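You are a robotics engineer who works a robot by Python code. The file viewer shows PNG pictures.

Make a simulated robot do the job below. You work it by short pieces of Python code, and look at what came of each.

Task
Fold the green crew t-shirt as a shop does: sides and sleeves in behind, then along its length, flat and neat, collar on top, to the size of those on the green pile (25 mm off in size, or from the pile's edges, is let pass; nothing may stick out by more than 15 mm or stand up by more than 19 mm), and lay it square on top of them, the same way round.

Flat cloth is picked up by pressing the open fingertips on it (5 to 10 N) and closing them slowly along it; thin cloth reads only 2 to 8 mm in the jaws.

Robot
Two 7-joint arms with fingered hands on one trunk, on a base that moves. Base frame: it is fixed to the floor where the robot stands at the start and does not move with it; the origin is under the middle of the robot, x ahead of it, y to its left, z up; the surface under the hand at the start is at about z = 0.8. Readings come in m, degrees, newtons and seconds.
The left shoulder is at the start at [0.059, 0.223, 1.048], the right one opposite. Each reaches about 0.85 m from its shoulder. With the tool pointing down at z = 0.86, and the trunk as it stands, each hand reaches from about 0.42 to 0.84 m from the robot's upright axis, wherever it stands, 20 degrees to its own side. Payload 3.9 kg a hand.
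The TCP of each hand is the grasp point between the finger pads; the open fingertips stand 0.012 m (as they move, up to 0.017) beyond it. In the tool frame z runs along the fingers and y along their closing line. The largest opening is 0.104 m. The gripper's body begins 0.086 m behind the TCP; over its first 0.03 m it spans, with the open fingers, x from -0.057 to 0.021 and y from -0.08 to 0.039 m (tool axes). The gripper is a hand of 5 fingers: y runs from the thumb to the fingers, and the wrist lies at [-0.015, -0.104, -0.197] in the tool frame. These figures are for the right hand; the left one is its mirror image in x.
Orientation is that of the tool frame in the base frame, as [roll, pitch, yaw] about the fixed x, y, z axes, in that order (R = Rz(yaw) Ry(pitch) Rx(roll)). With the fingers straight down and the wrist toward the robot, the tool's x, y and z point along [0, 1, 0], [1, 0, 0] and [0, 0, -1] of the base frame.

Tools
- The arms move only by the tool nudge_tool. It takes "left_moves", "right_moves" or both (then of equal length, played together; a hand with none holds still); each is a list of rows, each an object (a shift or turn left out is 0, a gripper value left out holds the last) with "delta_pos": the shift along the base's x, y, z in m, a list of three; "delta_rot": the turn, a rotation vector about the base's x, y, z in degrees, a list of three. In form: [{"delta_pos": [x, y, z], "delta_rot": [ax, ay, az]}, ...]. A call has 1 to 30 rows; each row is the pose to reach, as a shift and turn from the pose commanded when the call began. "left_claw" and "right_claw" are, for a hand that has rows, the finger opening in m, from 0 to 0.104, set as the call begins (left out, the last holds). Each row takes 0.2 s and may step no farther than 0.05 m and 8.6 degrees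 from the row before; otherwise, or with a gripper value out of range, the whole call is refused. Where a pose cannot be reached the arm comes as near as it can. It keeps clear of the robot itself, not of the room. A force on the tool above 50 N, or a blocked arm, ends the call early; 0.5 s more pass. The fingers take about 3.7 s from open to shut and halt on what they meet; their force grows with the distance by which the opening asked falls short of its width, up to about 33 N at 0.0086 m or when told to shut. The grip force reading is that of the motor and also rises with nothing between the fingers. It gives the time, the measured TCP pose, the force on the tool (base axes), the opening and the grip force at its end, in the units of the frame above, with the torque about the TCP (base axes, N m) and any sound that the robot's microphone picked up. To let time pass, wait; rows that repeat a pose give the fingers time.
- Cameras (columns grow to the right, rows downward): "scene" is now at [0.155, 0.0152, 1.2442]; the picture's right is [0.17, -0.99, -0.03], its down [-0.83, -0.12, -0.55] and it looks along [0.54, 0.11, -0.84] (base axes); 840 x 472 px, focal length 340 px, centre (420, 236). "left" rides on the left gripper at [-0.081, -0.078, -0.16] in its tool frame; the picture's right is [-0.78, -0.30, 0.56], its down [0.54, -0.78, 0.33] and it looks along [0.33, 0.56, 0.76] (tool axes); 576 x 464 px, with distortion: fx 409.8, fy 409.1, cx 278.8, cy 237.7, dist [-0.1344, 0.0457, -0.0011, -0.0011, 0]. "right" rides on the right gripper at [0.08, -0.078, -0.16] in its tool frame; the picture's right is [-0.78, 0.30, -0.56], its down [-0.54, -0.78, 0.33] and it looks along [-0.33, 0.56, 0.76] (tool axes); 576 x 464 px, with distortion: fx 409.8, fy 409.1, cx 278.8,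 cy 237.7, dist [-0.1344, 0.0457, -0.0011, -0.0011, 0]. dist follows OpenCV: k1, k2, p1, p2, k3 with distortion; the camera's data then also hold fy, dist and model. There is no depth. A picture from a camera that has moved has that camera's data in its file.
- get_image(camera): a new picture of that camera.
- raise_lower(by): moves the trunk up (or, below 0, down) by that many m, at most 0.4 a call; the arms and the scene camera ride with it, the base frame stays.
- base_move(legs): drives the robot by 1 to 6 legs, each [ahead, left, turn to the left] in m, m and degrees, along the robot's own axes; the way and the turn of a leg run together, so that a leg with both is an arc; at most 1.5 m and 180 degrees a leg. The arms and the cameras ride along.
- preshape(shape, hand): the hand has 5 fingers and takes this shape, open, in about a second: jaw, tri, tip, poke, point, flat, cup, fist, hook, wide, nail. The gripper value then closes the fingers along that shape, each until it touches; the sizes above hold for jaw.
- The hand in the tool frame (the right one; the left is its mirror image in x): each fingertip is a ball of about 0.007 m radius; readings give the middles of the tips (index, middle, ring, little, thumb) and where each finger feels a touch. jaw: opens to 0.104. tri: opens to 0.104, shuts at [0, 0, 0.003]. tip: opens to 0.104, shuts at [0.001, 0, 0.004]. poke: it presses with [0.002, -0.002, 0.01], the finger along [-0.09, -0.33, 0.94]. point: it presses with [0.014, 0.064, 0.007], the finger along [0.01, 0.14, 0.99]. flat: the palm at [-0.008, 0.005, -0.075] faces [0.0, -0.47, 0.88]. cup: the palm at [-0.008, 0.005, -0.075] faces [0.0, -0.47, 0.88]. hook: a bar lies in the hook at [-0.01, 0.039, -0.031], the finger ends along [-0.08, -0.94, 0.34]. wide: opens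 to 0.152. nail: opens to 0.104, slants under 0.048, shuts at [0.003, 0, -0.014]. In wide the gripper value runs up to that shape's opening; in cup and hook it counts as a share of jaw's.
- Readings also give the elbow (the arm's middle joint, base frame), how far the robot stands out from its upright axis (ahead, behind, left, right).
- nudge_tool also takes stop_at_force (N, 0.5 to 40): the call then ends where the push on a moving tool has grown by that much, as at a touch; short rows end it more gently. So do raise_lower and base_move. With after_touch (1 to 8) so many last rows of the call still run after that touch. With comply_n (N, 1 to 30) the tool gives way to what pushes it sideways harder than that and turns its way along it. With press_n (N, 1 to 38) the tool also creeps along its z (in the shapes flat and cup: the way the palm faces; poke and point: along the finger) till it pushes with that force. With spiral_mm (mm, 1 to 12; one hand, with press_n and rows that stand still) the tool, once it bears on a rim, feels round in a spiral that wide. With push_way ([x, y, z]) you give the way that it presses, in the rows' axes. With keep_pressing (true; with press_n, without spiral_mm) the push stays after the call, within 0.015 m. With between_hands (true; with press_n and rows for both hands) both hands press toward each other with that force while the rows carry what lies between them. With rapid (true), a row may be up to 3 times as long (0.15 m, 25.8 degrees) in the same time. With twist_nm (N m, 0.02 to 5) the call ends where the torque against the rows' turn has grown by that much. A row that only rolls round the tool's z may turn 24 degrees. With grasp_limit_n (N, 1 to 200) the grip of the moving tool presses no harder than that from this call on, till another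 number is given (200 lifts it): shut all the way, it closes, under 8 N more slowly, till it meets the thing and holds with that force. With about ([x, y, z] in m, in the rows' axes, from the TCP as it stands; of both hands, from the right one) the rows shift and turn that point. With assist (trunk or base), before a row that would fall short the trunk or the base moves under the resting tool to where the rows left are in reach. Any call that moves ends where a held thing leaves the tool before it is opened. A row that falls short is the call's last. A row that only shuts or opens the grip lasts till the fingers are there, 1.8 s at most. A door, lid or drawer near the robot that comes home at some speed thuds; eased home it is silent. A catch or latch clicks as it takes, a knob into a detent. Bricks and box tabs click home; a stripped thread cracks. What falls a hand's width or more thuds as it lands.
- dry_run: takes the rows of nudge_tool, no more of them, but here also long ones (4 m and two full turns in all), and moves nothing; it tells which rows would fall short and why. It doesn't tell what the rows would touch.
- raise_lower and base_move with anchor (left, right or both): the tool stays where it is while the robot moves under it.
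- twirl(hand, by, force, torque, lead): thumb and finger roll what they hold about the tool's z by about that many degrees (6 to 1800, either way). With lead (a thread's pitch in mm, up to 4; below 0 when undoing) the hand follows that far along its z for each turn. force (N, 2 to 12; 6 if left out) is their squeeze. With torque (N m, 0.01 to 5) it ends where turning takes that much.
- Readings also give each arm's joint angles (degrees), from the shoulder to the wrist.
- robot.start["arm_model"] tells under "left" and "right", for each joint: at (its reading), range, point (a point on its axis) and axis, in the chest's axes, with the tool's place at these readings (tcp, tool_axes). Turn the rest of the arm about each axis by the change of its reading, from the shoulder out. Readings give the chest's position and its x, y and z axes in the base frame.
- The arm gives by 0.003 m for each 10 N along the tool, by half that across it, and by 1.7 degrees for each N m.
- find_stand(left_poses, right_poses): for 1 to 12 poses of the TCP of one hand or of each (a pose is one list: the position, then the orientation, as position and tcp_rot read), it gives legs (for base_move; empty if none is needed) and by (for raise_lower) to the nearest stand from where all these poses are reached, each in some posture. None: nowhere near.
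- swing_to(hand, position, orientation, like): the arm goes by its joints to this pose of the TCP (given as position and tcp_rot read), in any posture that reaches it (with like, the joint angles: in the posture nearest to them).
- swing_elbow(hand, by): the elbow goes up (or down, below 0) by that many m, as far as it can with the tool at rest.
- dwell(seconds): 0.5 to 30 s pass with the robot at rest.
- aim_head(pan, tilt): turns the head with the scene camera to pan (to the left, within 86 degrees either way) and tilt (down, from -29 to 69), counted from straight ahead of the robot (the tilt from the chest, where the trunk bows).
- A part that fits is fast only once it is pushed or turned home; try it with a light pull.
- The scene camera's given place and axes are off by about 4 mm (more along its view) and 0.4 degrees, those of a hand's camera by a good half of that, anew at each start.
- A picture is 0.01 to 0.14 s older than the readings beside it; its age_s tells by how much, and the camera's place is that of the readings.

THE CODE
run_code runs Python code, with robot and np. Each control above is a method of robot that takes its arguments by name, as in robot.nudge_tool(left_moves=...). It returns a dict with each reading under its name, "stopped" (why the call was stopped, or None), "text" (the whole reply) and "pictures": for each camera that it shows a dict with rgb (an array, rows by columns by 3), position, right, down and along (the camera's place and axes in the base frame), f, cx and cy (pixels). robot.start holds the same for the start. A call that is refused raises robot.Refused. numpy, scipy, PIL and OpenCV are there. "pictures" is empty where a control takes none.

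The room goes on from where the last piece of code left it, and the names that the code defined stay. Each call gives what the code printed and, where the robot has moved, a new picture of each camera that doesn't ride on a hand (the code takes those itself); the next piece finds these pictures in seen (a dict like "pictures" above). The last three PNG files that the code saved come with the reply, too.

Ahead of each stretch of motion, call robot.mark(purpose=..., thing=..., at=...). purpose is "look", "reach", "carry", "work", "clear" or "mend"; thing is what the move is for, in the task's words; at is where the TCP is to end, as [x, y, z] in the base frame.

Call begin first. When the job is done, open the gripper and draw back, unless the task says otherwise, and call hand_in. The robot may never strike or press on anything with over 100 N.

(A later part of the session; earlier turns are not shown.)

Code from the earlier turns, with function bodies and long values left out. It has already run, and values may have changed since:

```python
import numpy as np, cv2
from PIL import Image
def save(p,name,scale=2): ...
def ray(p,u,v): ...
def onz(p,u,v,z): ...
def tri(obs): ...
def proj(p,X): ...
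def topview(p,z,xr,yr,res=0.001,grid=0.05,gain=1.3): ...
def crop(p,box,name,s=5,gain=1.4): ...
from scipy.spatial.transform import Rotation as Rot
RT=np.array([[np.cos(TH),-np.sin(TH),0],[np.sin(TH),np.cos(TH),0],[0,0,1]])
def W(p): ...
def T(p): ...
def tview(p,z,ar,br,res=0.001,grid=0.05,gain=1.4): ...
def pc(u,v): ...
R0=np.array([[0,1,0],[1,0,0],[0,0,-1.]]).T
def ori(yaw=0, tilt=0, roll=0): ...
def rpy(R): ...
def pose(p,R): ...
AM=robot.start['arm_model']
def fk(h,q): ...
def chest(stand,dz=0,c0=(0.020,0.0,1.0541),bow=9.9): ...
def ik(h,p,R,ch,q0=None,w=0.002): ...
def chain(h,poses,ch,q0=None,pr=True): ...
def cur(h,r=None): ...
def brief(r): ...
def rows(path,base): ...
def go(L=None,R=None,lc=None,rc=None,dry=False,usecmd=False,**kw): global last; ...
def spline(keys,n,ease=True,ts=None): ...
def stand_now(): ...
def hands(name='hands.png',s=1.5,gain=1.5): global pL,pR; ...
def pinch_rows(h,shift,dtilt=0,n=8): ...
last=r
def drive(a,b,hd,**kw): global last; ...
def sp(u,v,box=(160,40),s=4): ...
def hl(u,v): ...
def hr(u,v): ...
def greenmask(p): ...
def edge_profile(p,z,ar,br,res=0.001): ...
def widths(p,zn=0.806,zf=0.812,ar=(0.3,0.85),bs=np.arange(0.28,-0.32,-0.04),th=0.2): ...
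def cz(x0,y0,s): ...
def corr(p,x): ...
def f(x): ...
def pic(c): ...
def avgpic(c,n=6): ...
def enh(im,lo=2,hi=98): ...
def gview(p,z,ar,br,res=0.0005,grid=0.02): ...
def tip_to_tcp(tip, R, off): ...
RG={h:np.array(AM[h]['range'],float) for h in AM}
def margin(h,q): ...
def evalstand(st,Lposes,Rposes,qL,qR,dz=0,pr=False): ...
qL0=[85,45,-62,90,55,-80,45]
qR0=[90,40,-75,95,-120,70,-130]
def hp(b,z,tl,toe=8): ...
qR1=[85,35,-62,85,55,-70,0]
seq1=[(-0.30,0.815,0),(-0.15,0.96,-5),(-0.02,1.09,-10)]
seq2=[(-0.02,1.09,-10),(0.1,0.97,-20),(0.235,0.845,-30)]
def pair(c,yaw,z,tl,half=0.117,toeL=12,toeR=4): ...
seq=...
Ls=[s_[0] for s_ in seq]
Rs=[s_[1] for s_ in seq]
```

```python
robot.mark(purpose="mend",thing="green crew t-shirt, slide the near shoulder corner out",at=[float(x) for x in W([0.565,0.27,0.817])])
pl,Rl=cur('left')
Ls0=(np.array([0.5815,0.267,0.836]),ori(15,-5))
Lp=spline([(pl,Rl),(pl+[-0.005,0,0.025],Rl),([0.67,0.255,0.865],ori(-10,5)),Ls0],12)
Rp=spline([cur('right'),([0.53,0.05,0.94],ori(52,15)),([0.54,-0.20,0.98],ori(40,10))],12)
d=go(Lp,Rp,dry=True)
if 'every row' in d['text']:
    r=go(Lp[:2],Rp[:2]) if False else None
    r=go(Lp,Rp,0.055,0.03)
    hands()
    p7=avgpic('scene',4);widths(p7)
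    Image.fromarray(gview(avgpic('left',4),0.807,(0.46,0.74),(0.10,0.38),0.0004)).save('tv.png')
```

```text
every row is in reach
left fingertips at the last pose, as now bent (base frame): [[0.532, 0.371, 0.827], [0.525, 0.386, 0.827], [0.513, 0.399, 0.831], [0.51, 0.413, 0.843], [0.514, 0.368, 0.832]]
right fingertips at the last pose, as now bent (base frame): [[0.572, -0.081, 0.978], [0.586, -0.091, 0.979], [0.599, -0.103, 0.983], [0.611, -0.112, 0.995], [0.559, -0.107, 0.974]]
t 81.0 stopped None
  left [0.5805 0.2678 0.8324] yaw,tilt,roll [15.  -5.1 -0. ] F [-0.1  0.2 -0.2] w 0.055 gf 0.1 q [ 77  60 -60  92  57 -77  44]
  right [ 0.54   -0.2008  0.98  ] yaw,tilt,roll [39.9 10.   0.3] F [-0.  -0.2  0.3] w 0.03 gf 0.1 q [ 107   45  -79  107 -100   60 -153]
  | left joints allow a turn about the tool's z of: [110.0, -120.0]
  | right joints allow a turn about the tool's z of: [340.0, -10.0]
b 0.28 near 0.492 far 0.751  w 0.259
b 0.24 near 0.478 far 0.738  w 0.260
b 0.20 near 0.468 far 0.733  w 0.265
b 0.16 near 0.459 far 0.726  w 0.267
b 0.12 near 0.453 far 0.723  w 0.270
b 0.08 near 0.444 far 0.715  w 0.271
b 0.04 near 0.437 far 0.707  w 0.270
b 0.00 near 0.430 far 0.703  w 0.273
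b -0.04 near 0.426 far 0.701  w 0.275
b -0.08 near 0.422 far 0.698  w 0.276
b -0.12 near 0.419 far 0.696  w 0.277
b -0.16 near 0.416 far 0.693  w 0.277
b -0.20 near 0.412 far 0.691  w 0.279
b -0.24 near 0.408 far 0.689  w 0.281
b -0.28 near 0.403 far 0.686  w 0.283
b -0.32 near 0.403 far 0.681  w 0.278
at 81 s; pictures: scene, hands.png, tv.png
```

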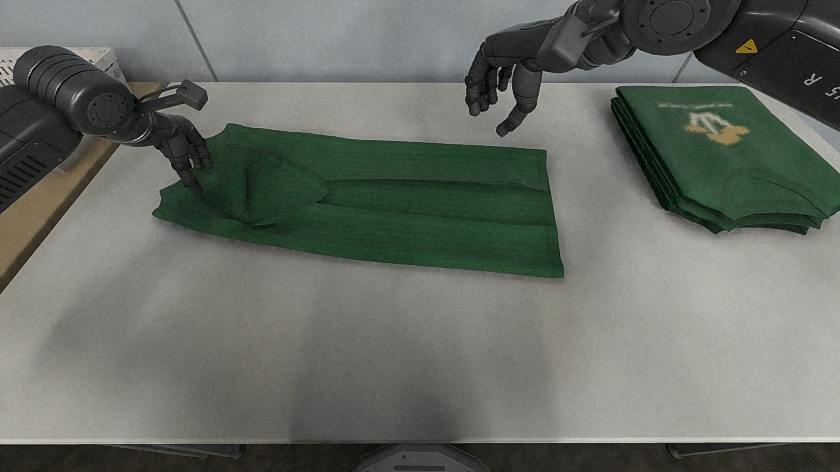

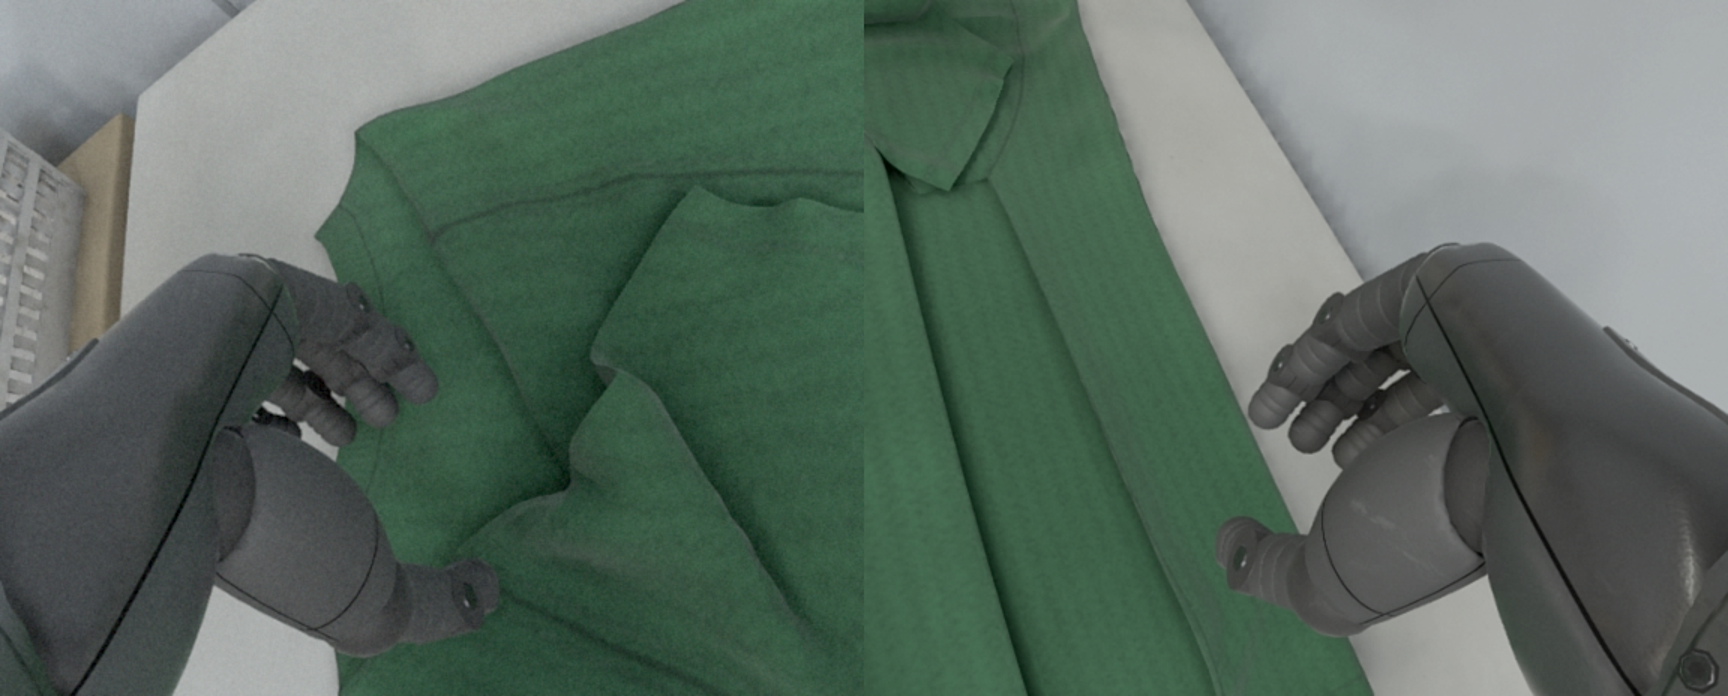

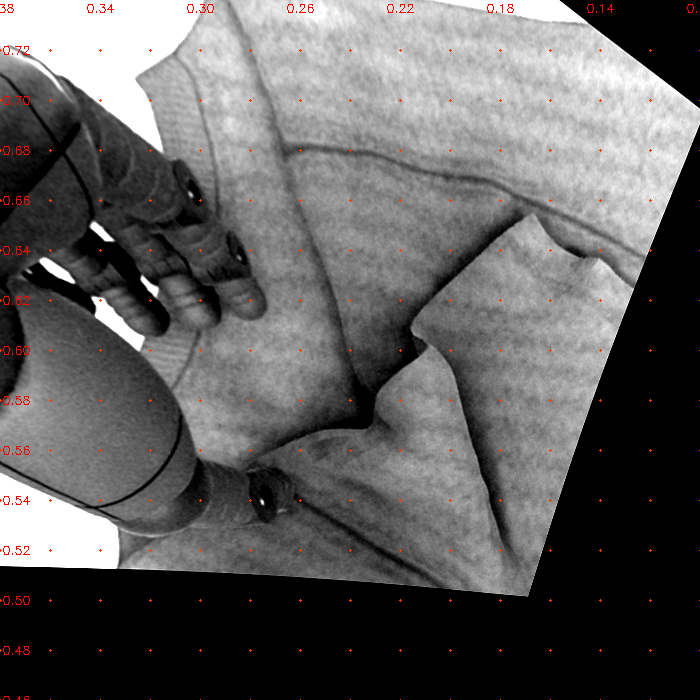

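```python
pl,Rl=cur('left')
r=go([(pl-[0,0,z],Rl) for z in [0.004,0.008,0.009,0.009,0.009,0.009,0.009]],None,press_n=5)
print(T(r['left_moment']),r['left_fingertips'])
```

```text
t 82.9 stopped None
  left [0.5809 0.2671 0.8149] yaw,tilt,roll [14.8 -4.6 -0.1] F [-0.6 -0.1  5.8] w 0.055 gf 0.1 q [ 75  60 -60  93  56 -74  44]
  right [ 0.5398 -0.2006  0.9799] yaw,tilt,roll [39.9  9.9  0.2] F [-0.1 -0.3  0.3] w 0.03 gf 0.0 q [ 107   45  -80  107 -100   60 -153]
  | left joints allow a turn about the tool's z of: [110.0, -130.0]
[-0.0001 -0.2138 -0.01  ] [[-0.0065, 0.0351, 0.0036], [0.0112, 0.0344, 0.0041], [0.0278, 0.0346, -0.0001], [0.041, 0.0369, -0.0115], [0.0008, -0.036, 0.0031]]
at 83 s; pictures: scene
```

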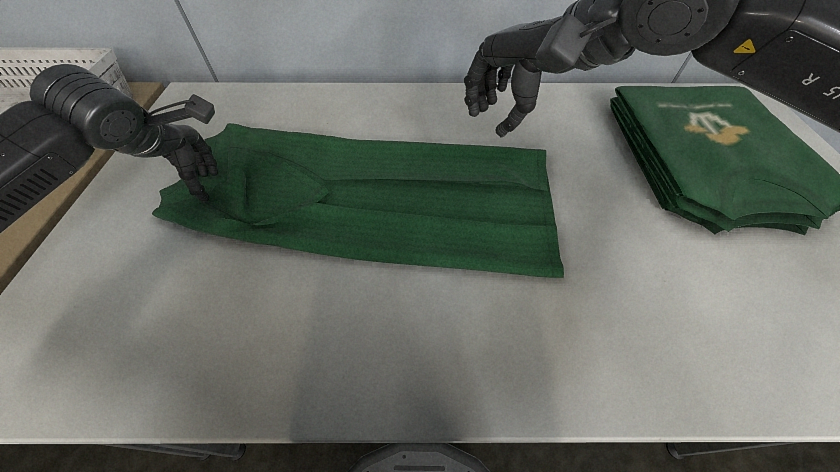

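```python
pl,Rl=cur('left')
r=go([(pl-[0,0,0.0008],ori(15,-3.3)),(pl-[0,0,0.0015],ori(15,-2.2))],None)
print(T(r['left_moment']))
m=T(r['left_moment']);F=T(r['left_ft_force'])
share=0.5-(-m[1]/max(F[2],1))/0.071
print('thumb share',share)
if 0.15<share<0.75:
    pl,Rl=cur('left'); fing=pl+T(Rl@np.array([0,0.035,0]))
    P=[]
    for i in range(1,8):
        f_=min(1,i/6); w=0.035+0.0165*f_; R=ori(15-8*f_,-2.2+0.6*f_)
        p=fing-T(R@np.array([0,w,0])); P.append((p,R))
    r=go(P,None,0.088)
    print(T(r['left_moment']))
hands()
p7=pic('scene');widths(p7,bs=np.arange(0.32,0.0,-0.04))
```

```text
t 83.6 stopped None
  left [0.5806 0.267  0.8138] yaw,tilt,roll [14.8 -2.4  0.1] F [-0.5 -0.5  5.6] w 0.055 gf 0.1 q [ 74  61 -60  95  54 -73  46]
  right [ 0.5397 -0.2005  0.98  ] yaw,tilt,roll [39.9 10.   0.2] F [-0.2 -0.4  0.2] w 0.03 gf 0.1 q [ 107   45  -80  107 -100   60 -153]
  | left joints allow a turn about the tool's z of: [110.0, -130.0]
[ 0.0032 -0.1431 -0.03  ]
thumb share 0.1399857783209552
b 0.32 near 0.506 far 0.583  w 0.077
b 0.28 near 0.493 far 0.751  w 0.258
b 0.24 near 0.479 far 0.738  w 0.259
b 0.20 near 0.469 far 0.732  w 0.263
b 0.16 near 0.459 far 0.726  w 0.267
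b 0.12 near 0.453 far 0.724  w 0.271
b 0.08 near 0.445 far 0.715  w 0.270
b 0.04 near 0.437 far 0.707  w 0.270
at 84 s; pictures: scene, hands.png
```

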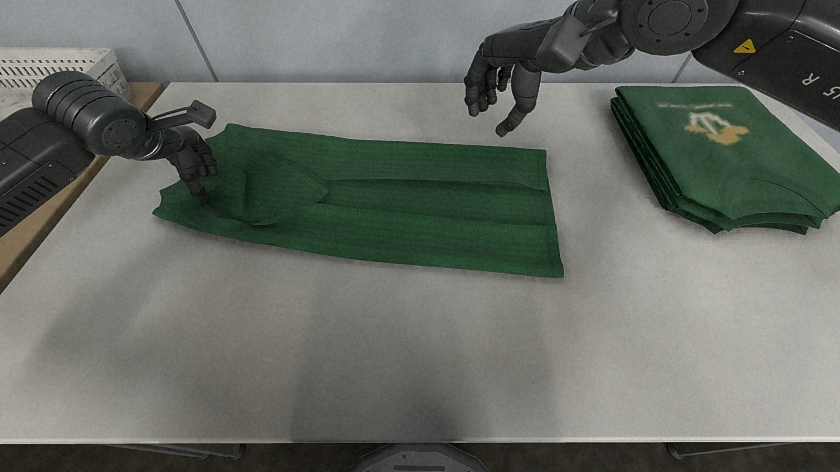

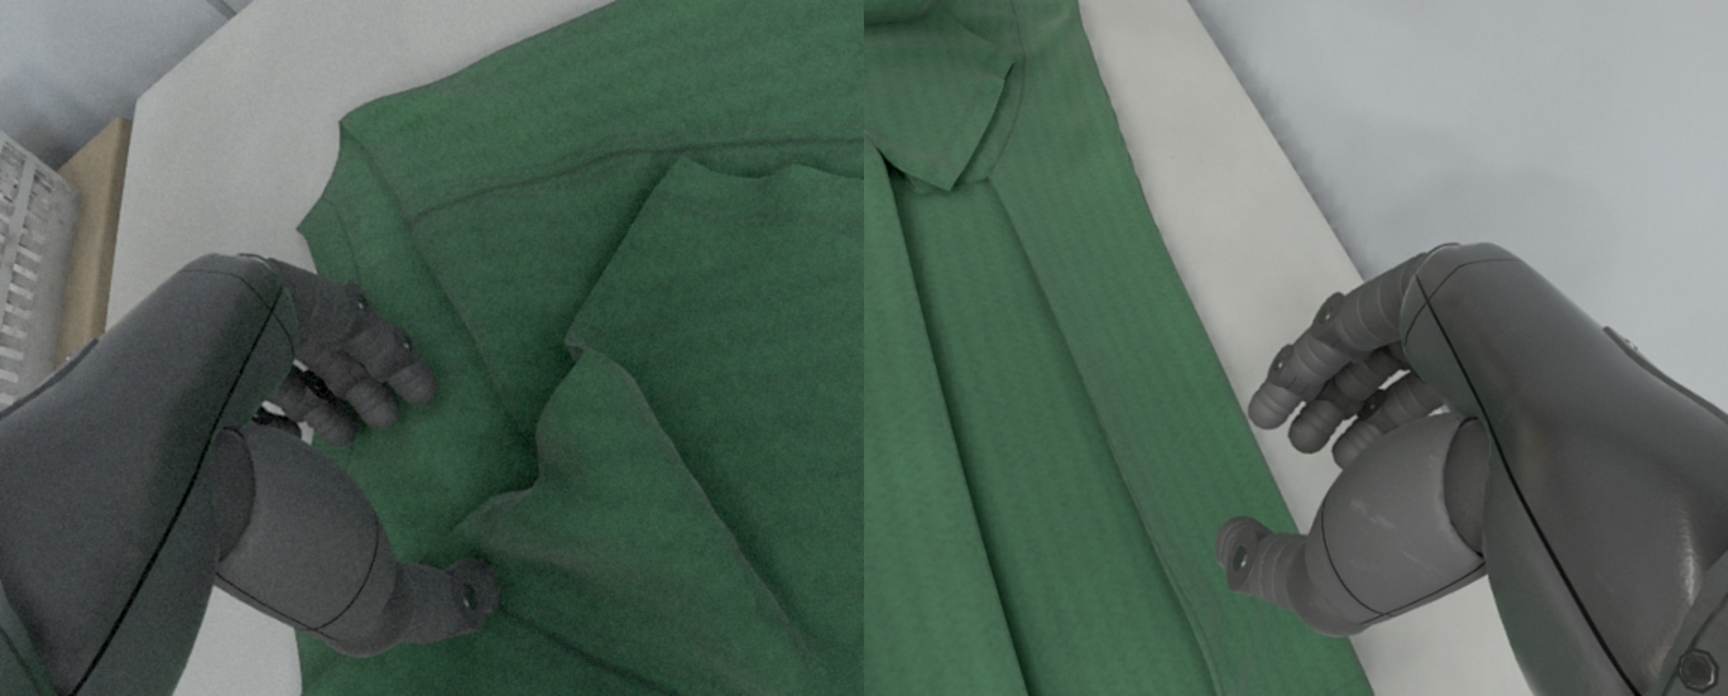

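```python
pl,Rl=cur('left'); fing=pl+T(Rl@np.array([0,0.035,0]))
P=[]
for i in range(1,8):
    f_=min(1,i/6); w=0.035+0.0165*f_; R=ori(14.8-8*f_,-1.9+0.6*f_)
    P.append((fing-T(R@np.array([0,w,0])),R))
r=go(P,None,0.088)
print(T(r['left_moment']))
hands()
p7=pic('scene');widths(p7,bs=np.arange(0.32,0.0,-0.04))
```

```text
t 85.4 stopped None
  left [0.564  0.2692 0.8131] yaw,tilt,roll [ 6.9 -1.6 -0.3] F [ 0.6 -0.3  5.2] w 0.0476 gf 2.7 q [ 72  66 -59  98  58 -68  39]
  right [ 0.5401 -0.2005  0.9797] yaw,tilt,roll [39.9  9.9  0.2] F [-0.2 -0.3  0. ] w 0.03 gf 0.0 q [ 107   45  -80  107 -100   60 -153]
  | left joints allow a turn about the tool's z of: [120.0, -150.0]
[-0.0664 -0.028   0.01  ]
b 0.32 near 0.534 far 0.564  w 0.030
b 0.28 near 0.519 far 0.730  w 0.211
b 0.24 near 0.504 far 0.731  w 0.227
b 0.20 near 0.490 far 0.732  w 0.242
b 0.16 near 0.477 far 0.732  w 0.255
b 0.12 near 0.466 far 0.729  w 0.263
b 0.08 near 0.453 far 0.725  w 0.272
b 0.04 near 0.444 far 0.716  w 0.272
at 86 s; pictures: scene, hands.png
```

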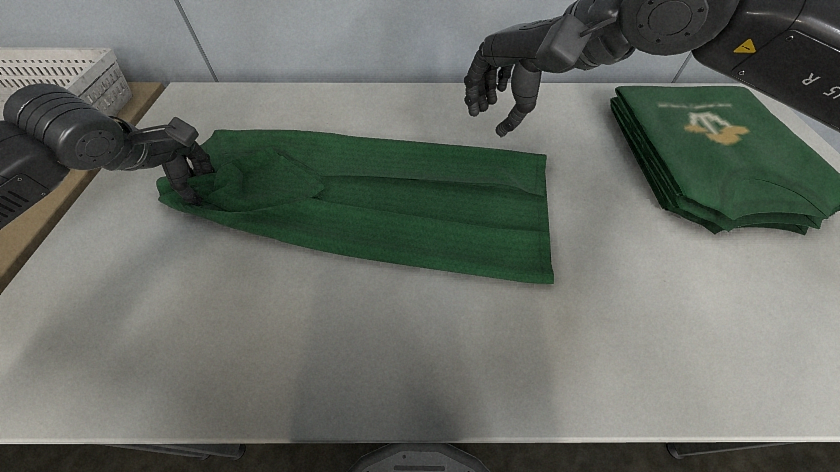

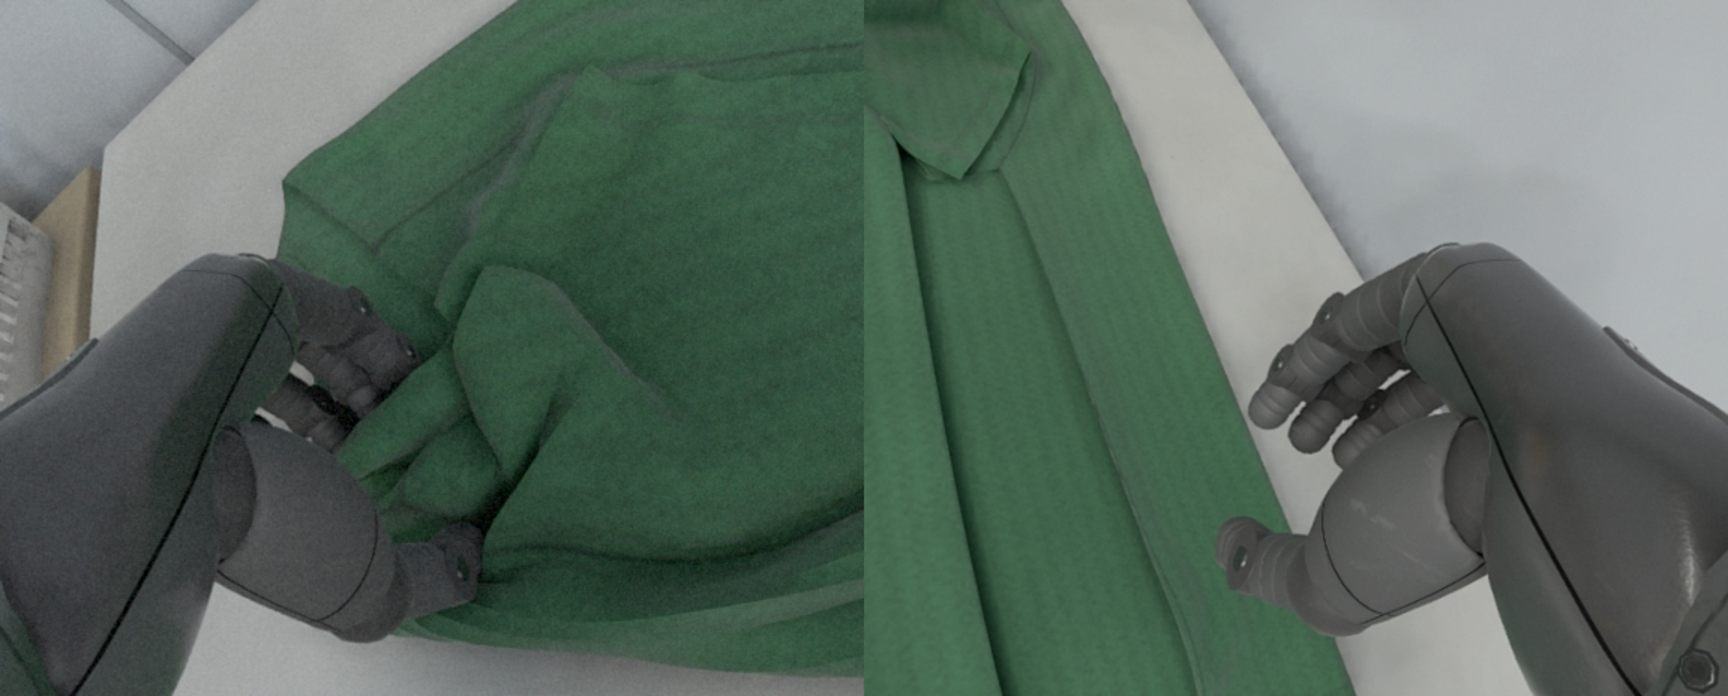

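```python
print(last['text'])
p7=avgpic('scene',4)
crop(p7,(130,100,370,260),'c1.png',6,2.2)
pl_=avgpic('left',4); crop(pl_,(130,100,576,464),'c2.png',3,2.2)
```

```text
time_s: 85.4
left_position: [0.5036, 0.3701, 0.8131]
left_tcp_rot: [-178.4, 0.3, 107.7]
left_ft_force: [0.6, -0.2, 5.2]
left_moment: [-0.06, -0.04, 0.01]
left_grip_width: 0.0476
left_grip_force: 2.7
left_shape: jaw
left_fingertips: [[-0.0056, 0.0305, 0.0038], [0.0109, 0.0329, 0.0029], [0.0279, 0.0297, 0.0], [0.0424, 0.0317, -0.0126], [-0.0006, -0.0249, 0.0019]]
left_joint angles: [71.6, 65.9, -59.1, 98.0, 58.3, -67.5, 38.8]
left_elbow: [0.11, 0.428, 0.985]
right_position: [0.5681, -0.0957, 0.9797]
right_tcp_rot: [170.1, -0.2, 140.7]
right_ft_force: [-0.1, -0.3, 0.0]
right_moment: [0.03, -0.02, 0.0]
right_grip_width: 0.03
right_grip_force: 0.0
right_shape: jaw
right_fingertips: [[0.0054, 0.022, 0.0051], [-0.011, 0.0226, 0.0041], [-0.0277, 0.0226, 0.0002], [-0.0432, 0.0252, -0.0112], [0.0008, -0.0232, 0.0036]]
right_joint angles: [107.4, 44.6, -79.5, 106.7, -99.7, 60.5, -153.2]
right_elbow: [0.394, -0.49, 1.083]
left joints allow a turn about the tool's z of: [120.0, -150.0]
trunk travel left (down, up): [-0.172, 0.219]
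robot x, y, heading: [0.0156, -0.1166, 10.8]
stands out: [0.64, 0.42, 0.59, 0.51]
chest position: [0.0352, -0.1103, 1.0533]
chest axes: [[0.9676, 0.1837, -0.173], [-0.1866, 0.9824, -0.0003], [0.1699, 0.0326, 0.9849]]
head pan, tilt: [0.1, 43.9]
at 86 s; pictures: c1.png, c2.png
```

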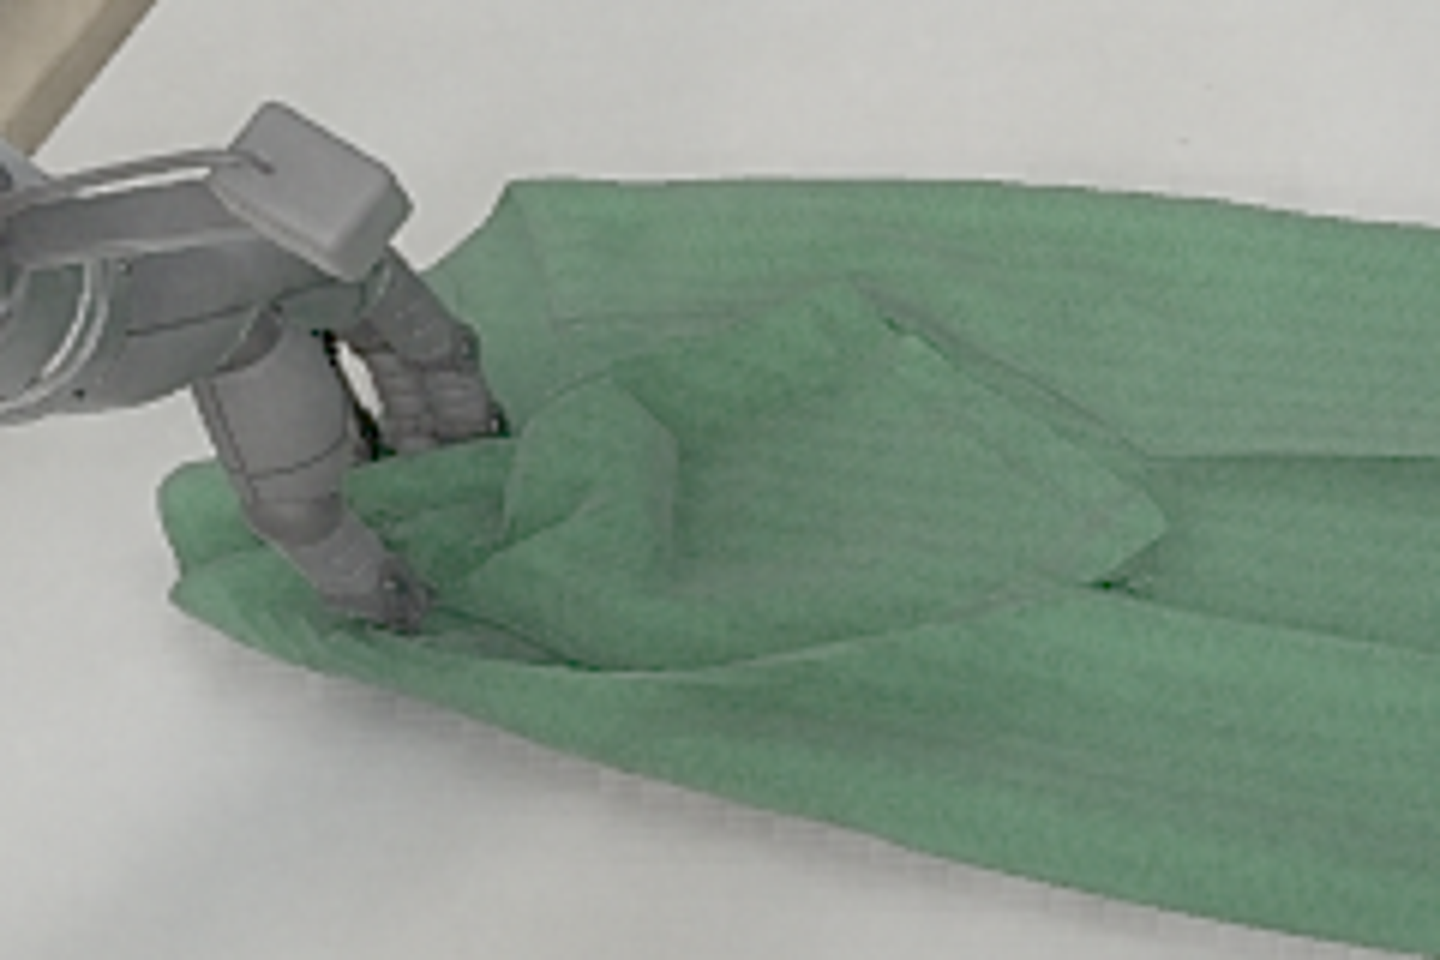

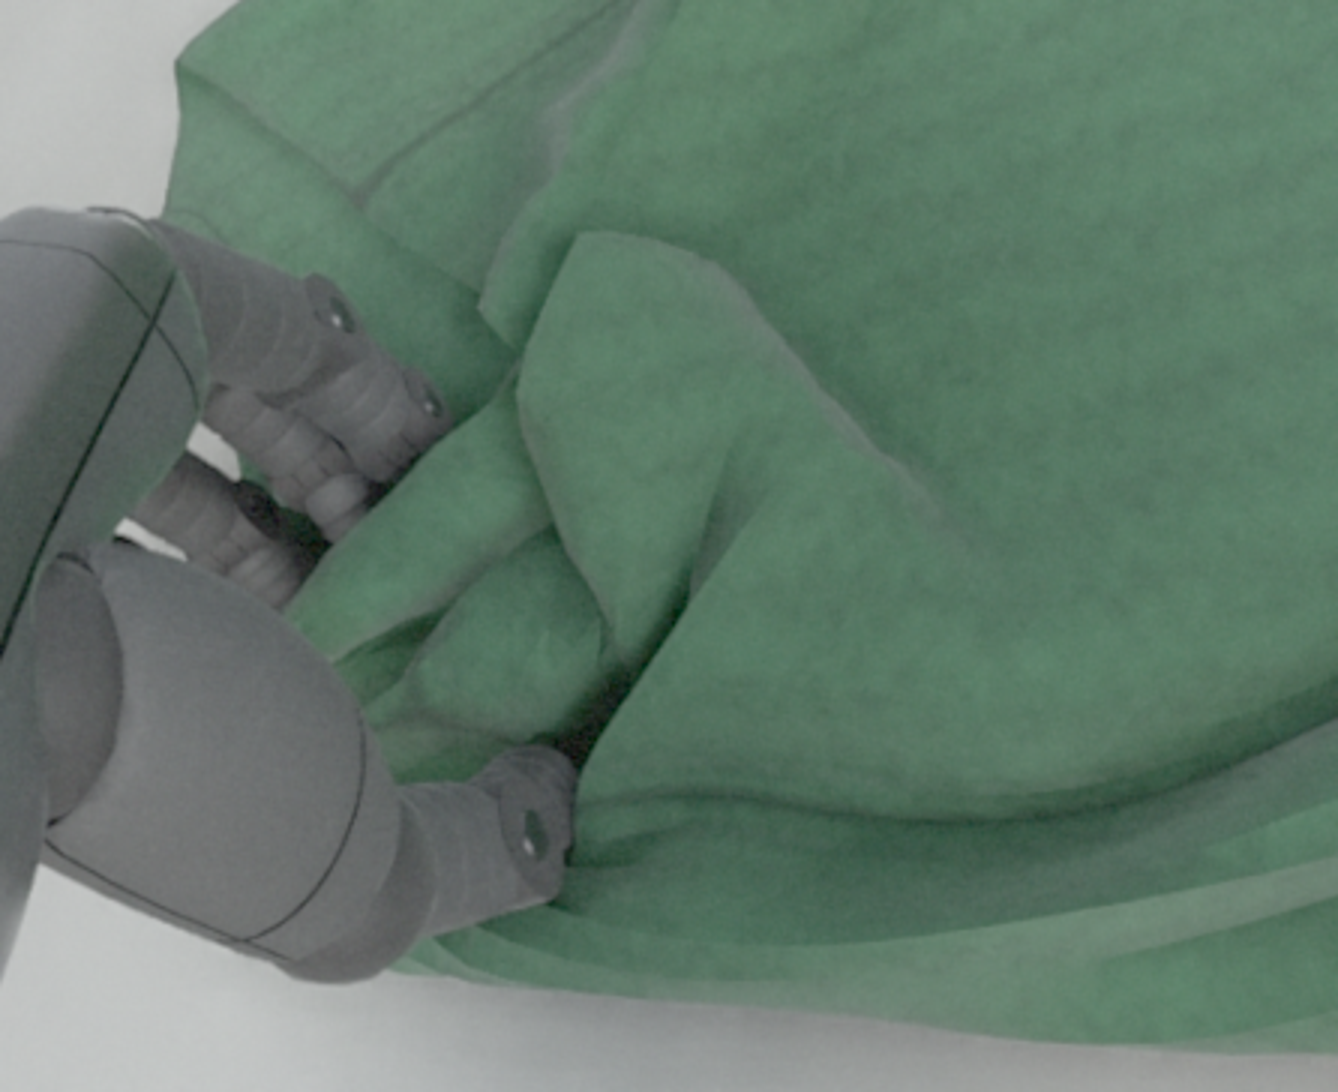

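```python
robot.mark(purpose="mend",thing="green crew t-shirt, free the bunched shoulder",at=[float(x) for x in W([0.564,0.269,0.86])])
pl,Rl=cur('left')
r=go([(pl+[0,0,z],Rl) for z in [0.004,0.008,0.014,0.022,0.032,0.043,0.05]],None,0.06)
hands()
p7=avgpic('scene',3);widths(p7,bs=np.arange(0.32,-0.33,-0.04))
crop(p7,(130,100,370,260),'c1.png',6,2.2)
```

```text
t 88.5 stopped None
  left [0.5634 0.2711 0.8592] yaw,tilt,roll [ 7.  -1.8 -0.1] F [-0.2  0.2 -0.1] w 0.0605 gf 0.0 q [ 76  66 -56  98  62 -74  36]
  right [ 0.5401 -0.2     0.98  ] yaw,tilt,roll [39.9  9.9  0.2] F [-0.2 -0.3  0.1] w 0.03 gf 0.0 q [ 108   45  -79  107 -100   60 -153]
  | left joints allow a turn about the tool's z of: [120.0, -150.0]
b 0.32 near 0.516 far 0.682  w 0.166
b 0.28 near 0.502 far 0.733  w 0.231
b 0.24 near 0.492 far 0.733  w 0.241
b 0.20 near 0.481 far 0.734  w 0.253
b 0.16 near 0.471 far 0.733  w 0.262
b 0.12 near 0.463 far 0.730  w 0.267
b 0.08 near 0.451 far 0.724  w 0.273
b 0.04 near 0.442 far 0.716  w 0.274
b 0.00 near 0.435 far 0.711  w 0.276
b -0.04 near 0.428 far 0.706  w 0.278
b -0.08 near 0.422 far 0.702  w 0.280
b -0.12 near 0.415 far 0.697  w 0.282
b -0.16 near 0.409 far 0.692  w 0.283
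b -0.20 near 0.403 far 0.687  w 0.284
b -0.24 near 0.396 far 0.682  w 0.286
b -0.28 near 0.391 far 0.676  w 0.285
b -0.32 near 0.499 far 0.669  w 0.170
at 88 s; pictures: scene, hands.png, c1.png
```

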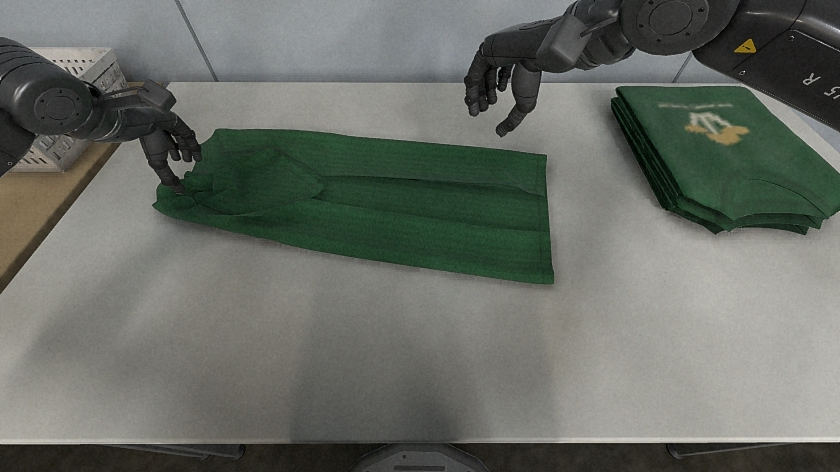

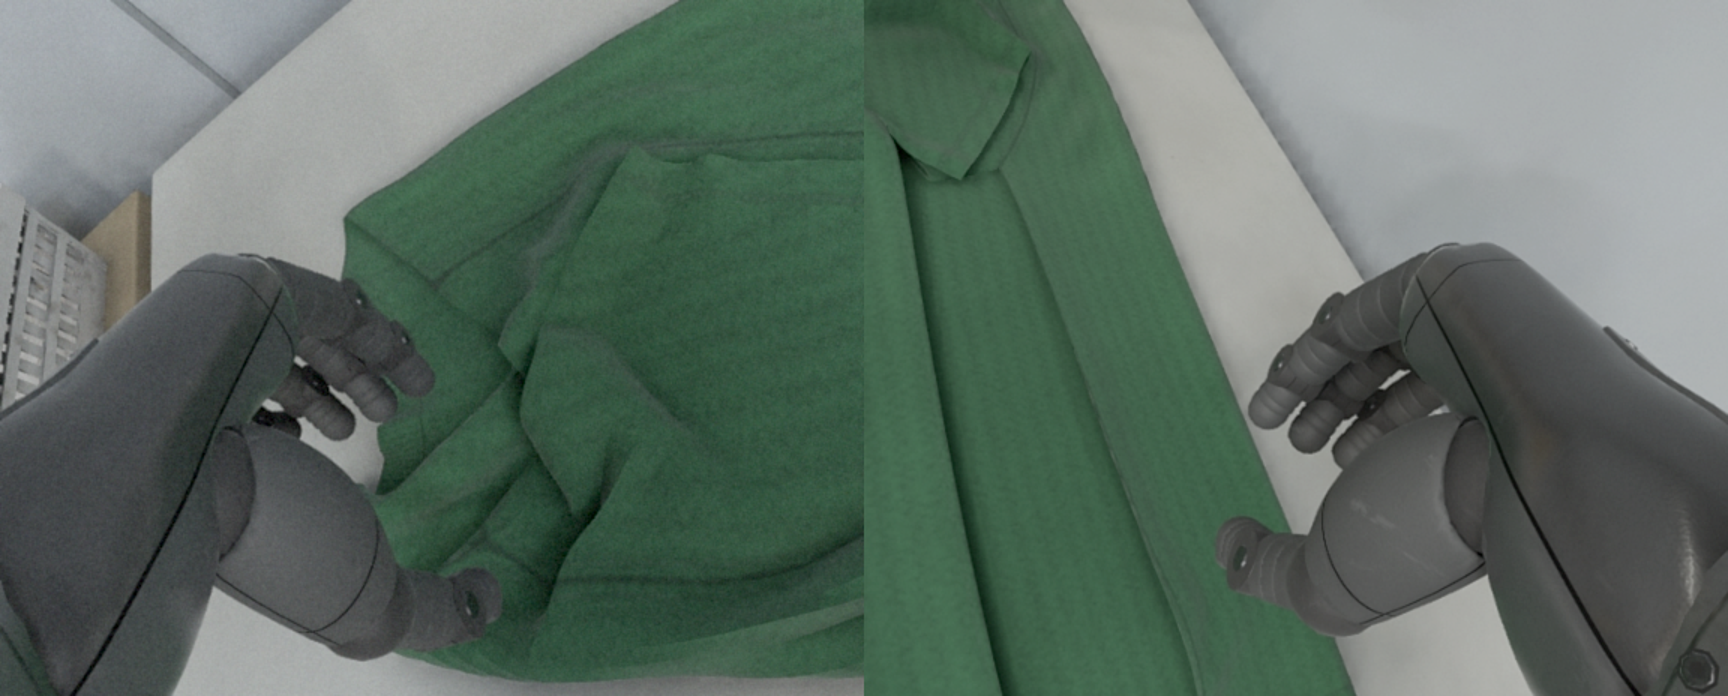

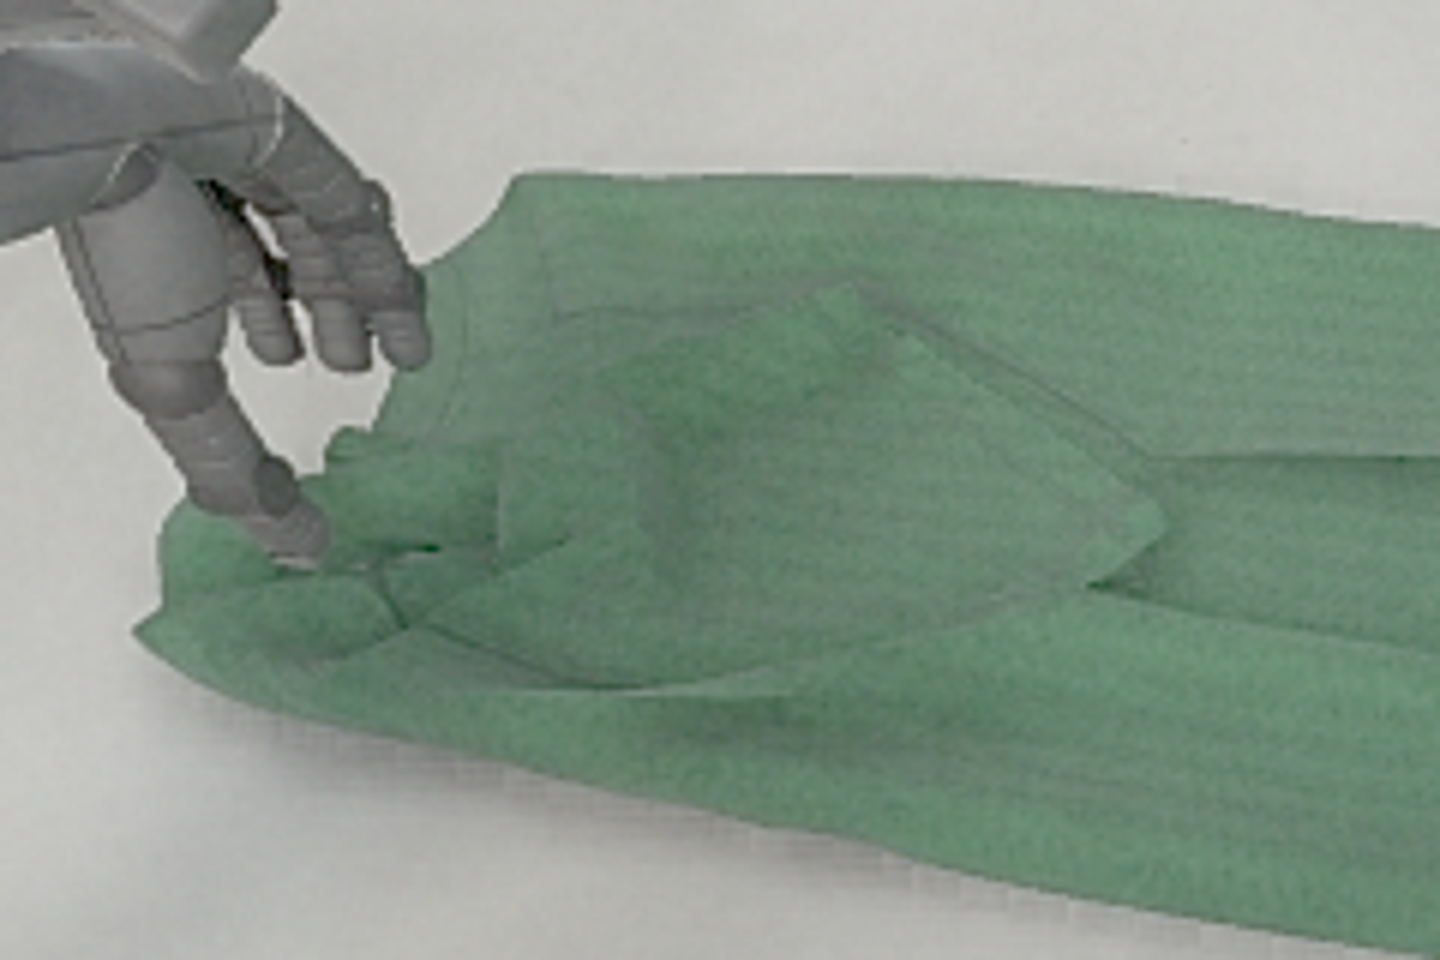

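```python
robot.mark(purpose="mend",thing="green crew t-shirt, draw the near shoulder flat",at=[float(x) for x in W([0.45,0.285,0.825])])
Rf=ori(-6,-15); foff=[0.002,0.037,0.004]
S=tip_to_tcp([0.527,0.278,0.826],Rf,foff)
Lp=spline([cur('left'),(0.5*(cur('left')[0]+S)+[-0.012,0,0.006],ori(0,-10)),(S,Rf)],5)
r=go(Lp,None)
pl,Rl=cur('left')
r=go([(pl-[0,0,z],Rl) for z in [0.003,0.006,0.007,0.007,0.007]],None,press_n=3,push_way=[0,0,-1])
hands('h1.png')
if last['left_ft_force'][2]>1.0:
    pl,Rl=cur('left'); dv=np.array([-0.985,0.17,0])
    r=go([(pl+dv*s_,Rl) for s_ in [0.003,0.009,0.016,0.023,0.03,0.037,0.042]],None,press_n=3,push_way=[0,0,-1])
    hands()
    p7=avgpic('scene',3);widths(p7,bs=np.arange(0.32,-0.33,-0.04))
    crop(p7,(130,100,370,260),'c1.png',6,2.2)
```

```text
t 89.9 stopped None
  left [0.4916 0.2792 0.8396] yaw,tilt,roll [ -6.  -14.7  -0.1] F [-0.4  0.3 -0.2] w 0.0605 gf 0.1 q [ 74  71 -56 101  76 -80  20]
  right [ 0.5401 -0.1999  0.9799] yaw,tilt,roll [39.9  9.9  0.2] F [-0.1 -0.3  0. ] w 0.03 gf 0.1 q [ 107   45  -79  107 -100   60 -153]
  | left joints allow a turn about the tool's z of: [100.0, -160.0]
t 91.2 stopped None
  left [0.4918 0.2793 0.8266] yaw,tilt,roll [ -5.9 -14.7  -0.1] F [-0.1 -0.1  0.2] w 0.0605 gf 0.1 q [ 72  72 -56 101  75 -78  20]
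  right [ 0.54   -0.1999  0.98  ] yaw,tilt,roll [39.9  9.9  0.2] F [-0.3 -0.3  0.1] w 0.03 gf 0.0 q [ 107   45  -79  107 -100   60 -153]
  | left joints allow a turn about the tool's z of: [100.0, -160.0]
at 91 s; pictures: scene, h1.png
```

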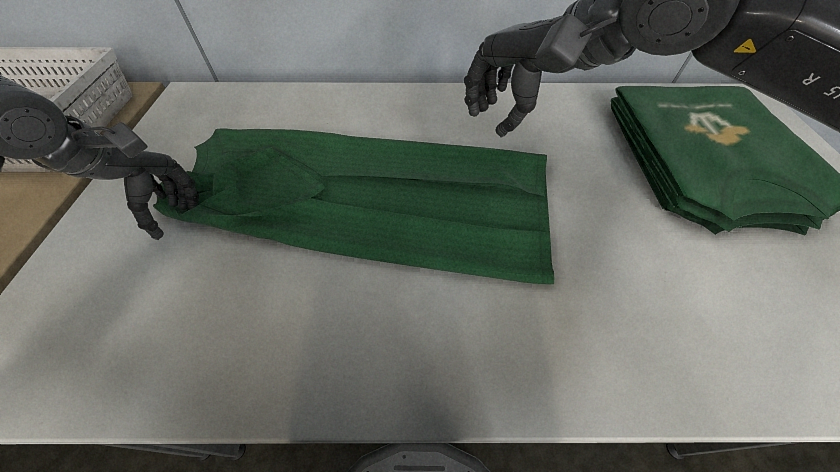

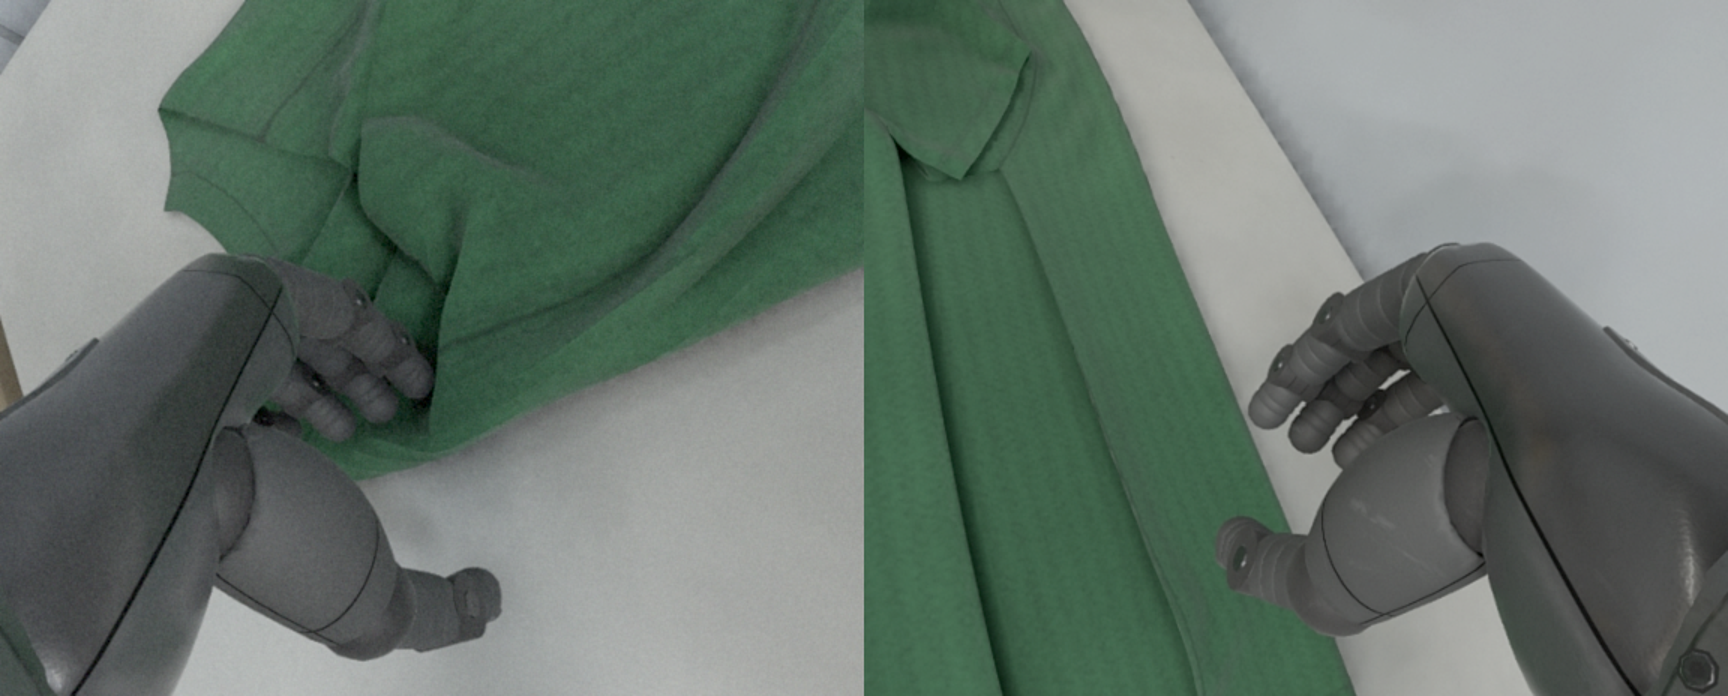

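```python
pl,Rl=cur('left'); dv=np.array([-0.95,0.31,0])
r=go([(pl+dv*s_-[0,0,z],Rl) for s_,z in [(0,0.001),(0,0.002),(0.003,0.002),(0.009,0.002),(0.016,0.002),(0.023,0.002),(0.03,0.002),(0.037,0.002),(0.043,0.002)]],None,press_n=3,push_way=[0,0,-1])
hands()
p7=avgpic('scene',3);widths(p7,bs=np.arange(0.32,-0.33,-0.04))
crop(p7,(130,100,370,260),'c1.png',6,2.2)
```

```text
t 93.6 stopped None
  left [0.452  0.2924 0.8247] yaw,tilt,roll [ -6.  -14.3  -0.1] F [ 0.8 -0.2  2.1] w 0.0612 gf 0.2 q [ 69  80 -56 108  78 -74  21]
  right [ 0.5399 -0.2002  0.98  ] yaw,tilt,roll [39.9  9.9  0.2] F [-0.1 -0.2  0.1] w 0.03 gf 0.1 q [ 107   45  -80  107 -100   60 -153]
  | left joints allow a turn about the tool's z of: [170.0, -160.0]
b 0.32 near 0.469 far 0.728  w 0.259
b 0.28 near 0.462 far 0.730  w 0.268
b 0.24 near 0.458 far 0.727  w 0.269
b 0.20 near 0.454 far 0.723  w 0.269
b 0.16 near 0.450 far 0.721  w 0.271
b 0.12 near 0.445 far 0.717  w 0.272
b 0.08 near 0.437 far 0.710  w 0.273
b 0.04 near 0.431 far 0.703  w 0.272
b 0.00 near 0.426 far 0.700  w 0.274
b -0.04 near 0.422 far 0.697  w 0.275
b -0.08 near 0.417 far 0.695  w 0.278
b -0.12 near 0.412 far 0.691  w 0.279
b -0.16 near 0.407 far 0.688  w 0.281
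b -0.20 near 0.403 far 0.685  w 0.282
b -0.24 near 0.397 far 0.681  w 0.284
b -0.28 near 0.394 far 0.676  w 0.282
b -0.32 near 0.541 far 0.669  w 0.128
at 94 s; pictures: scene, hands.png, c1.png
```

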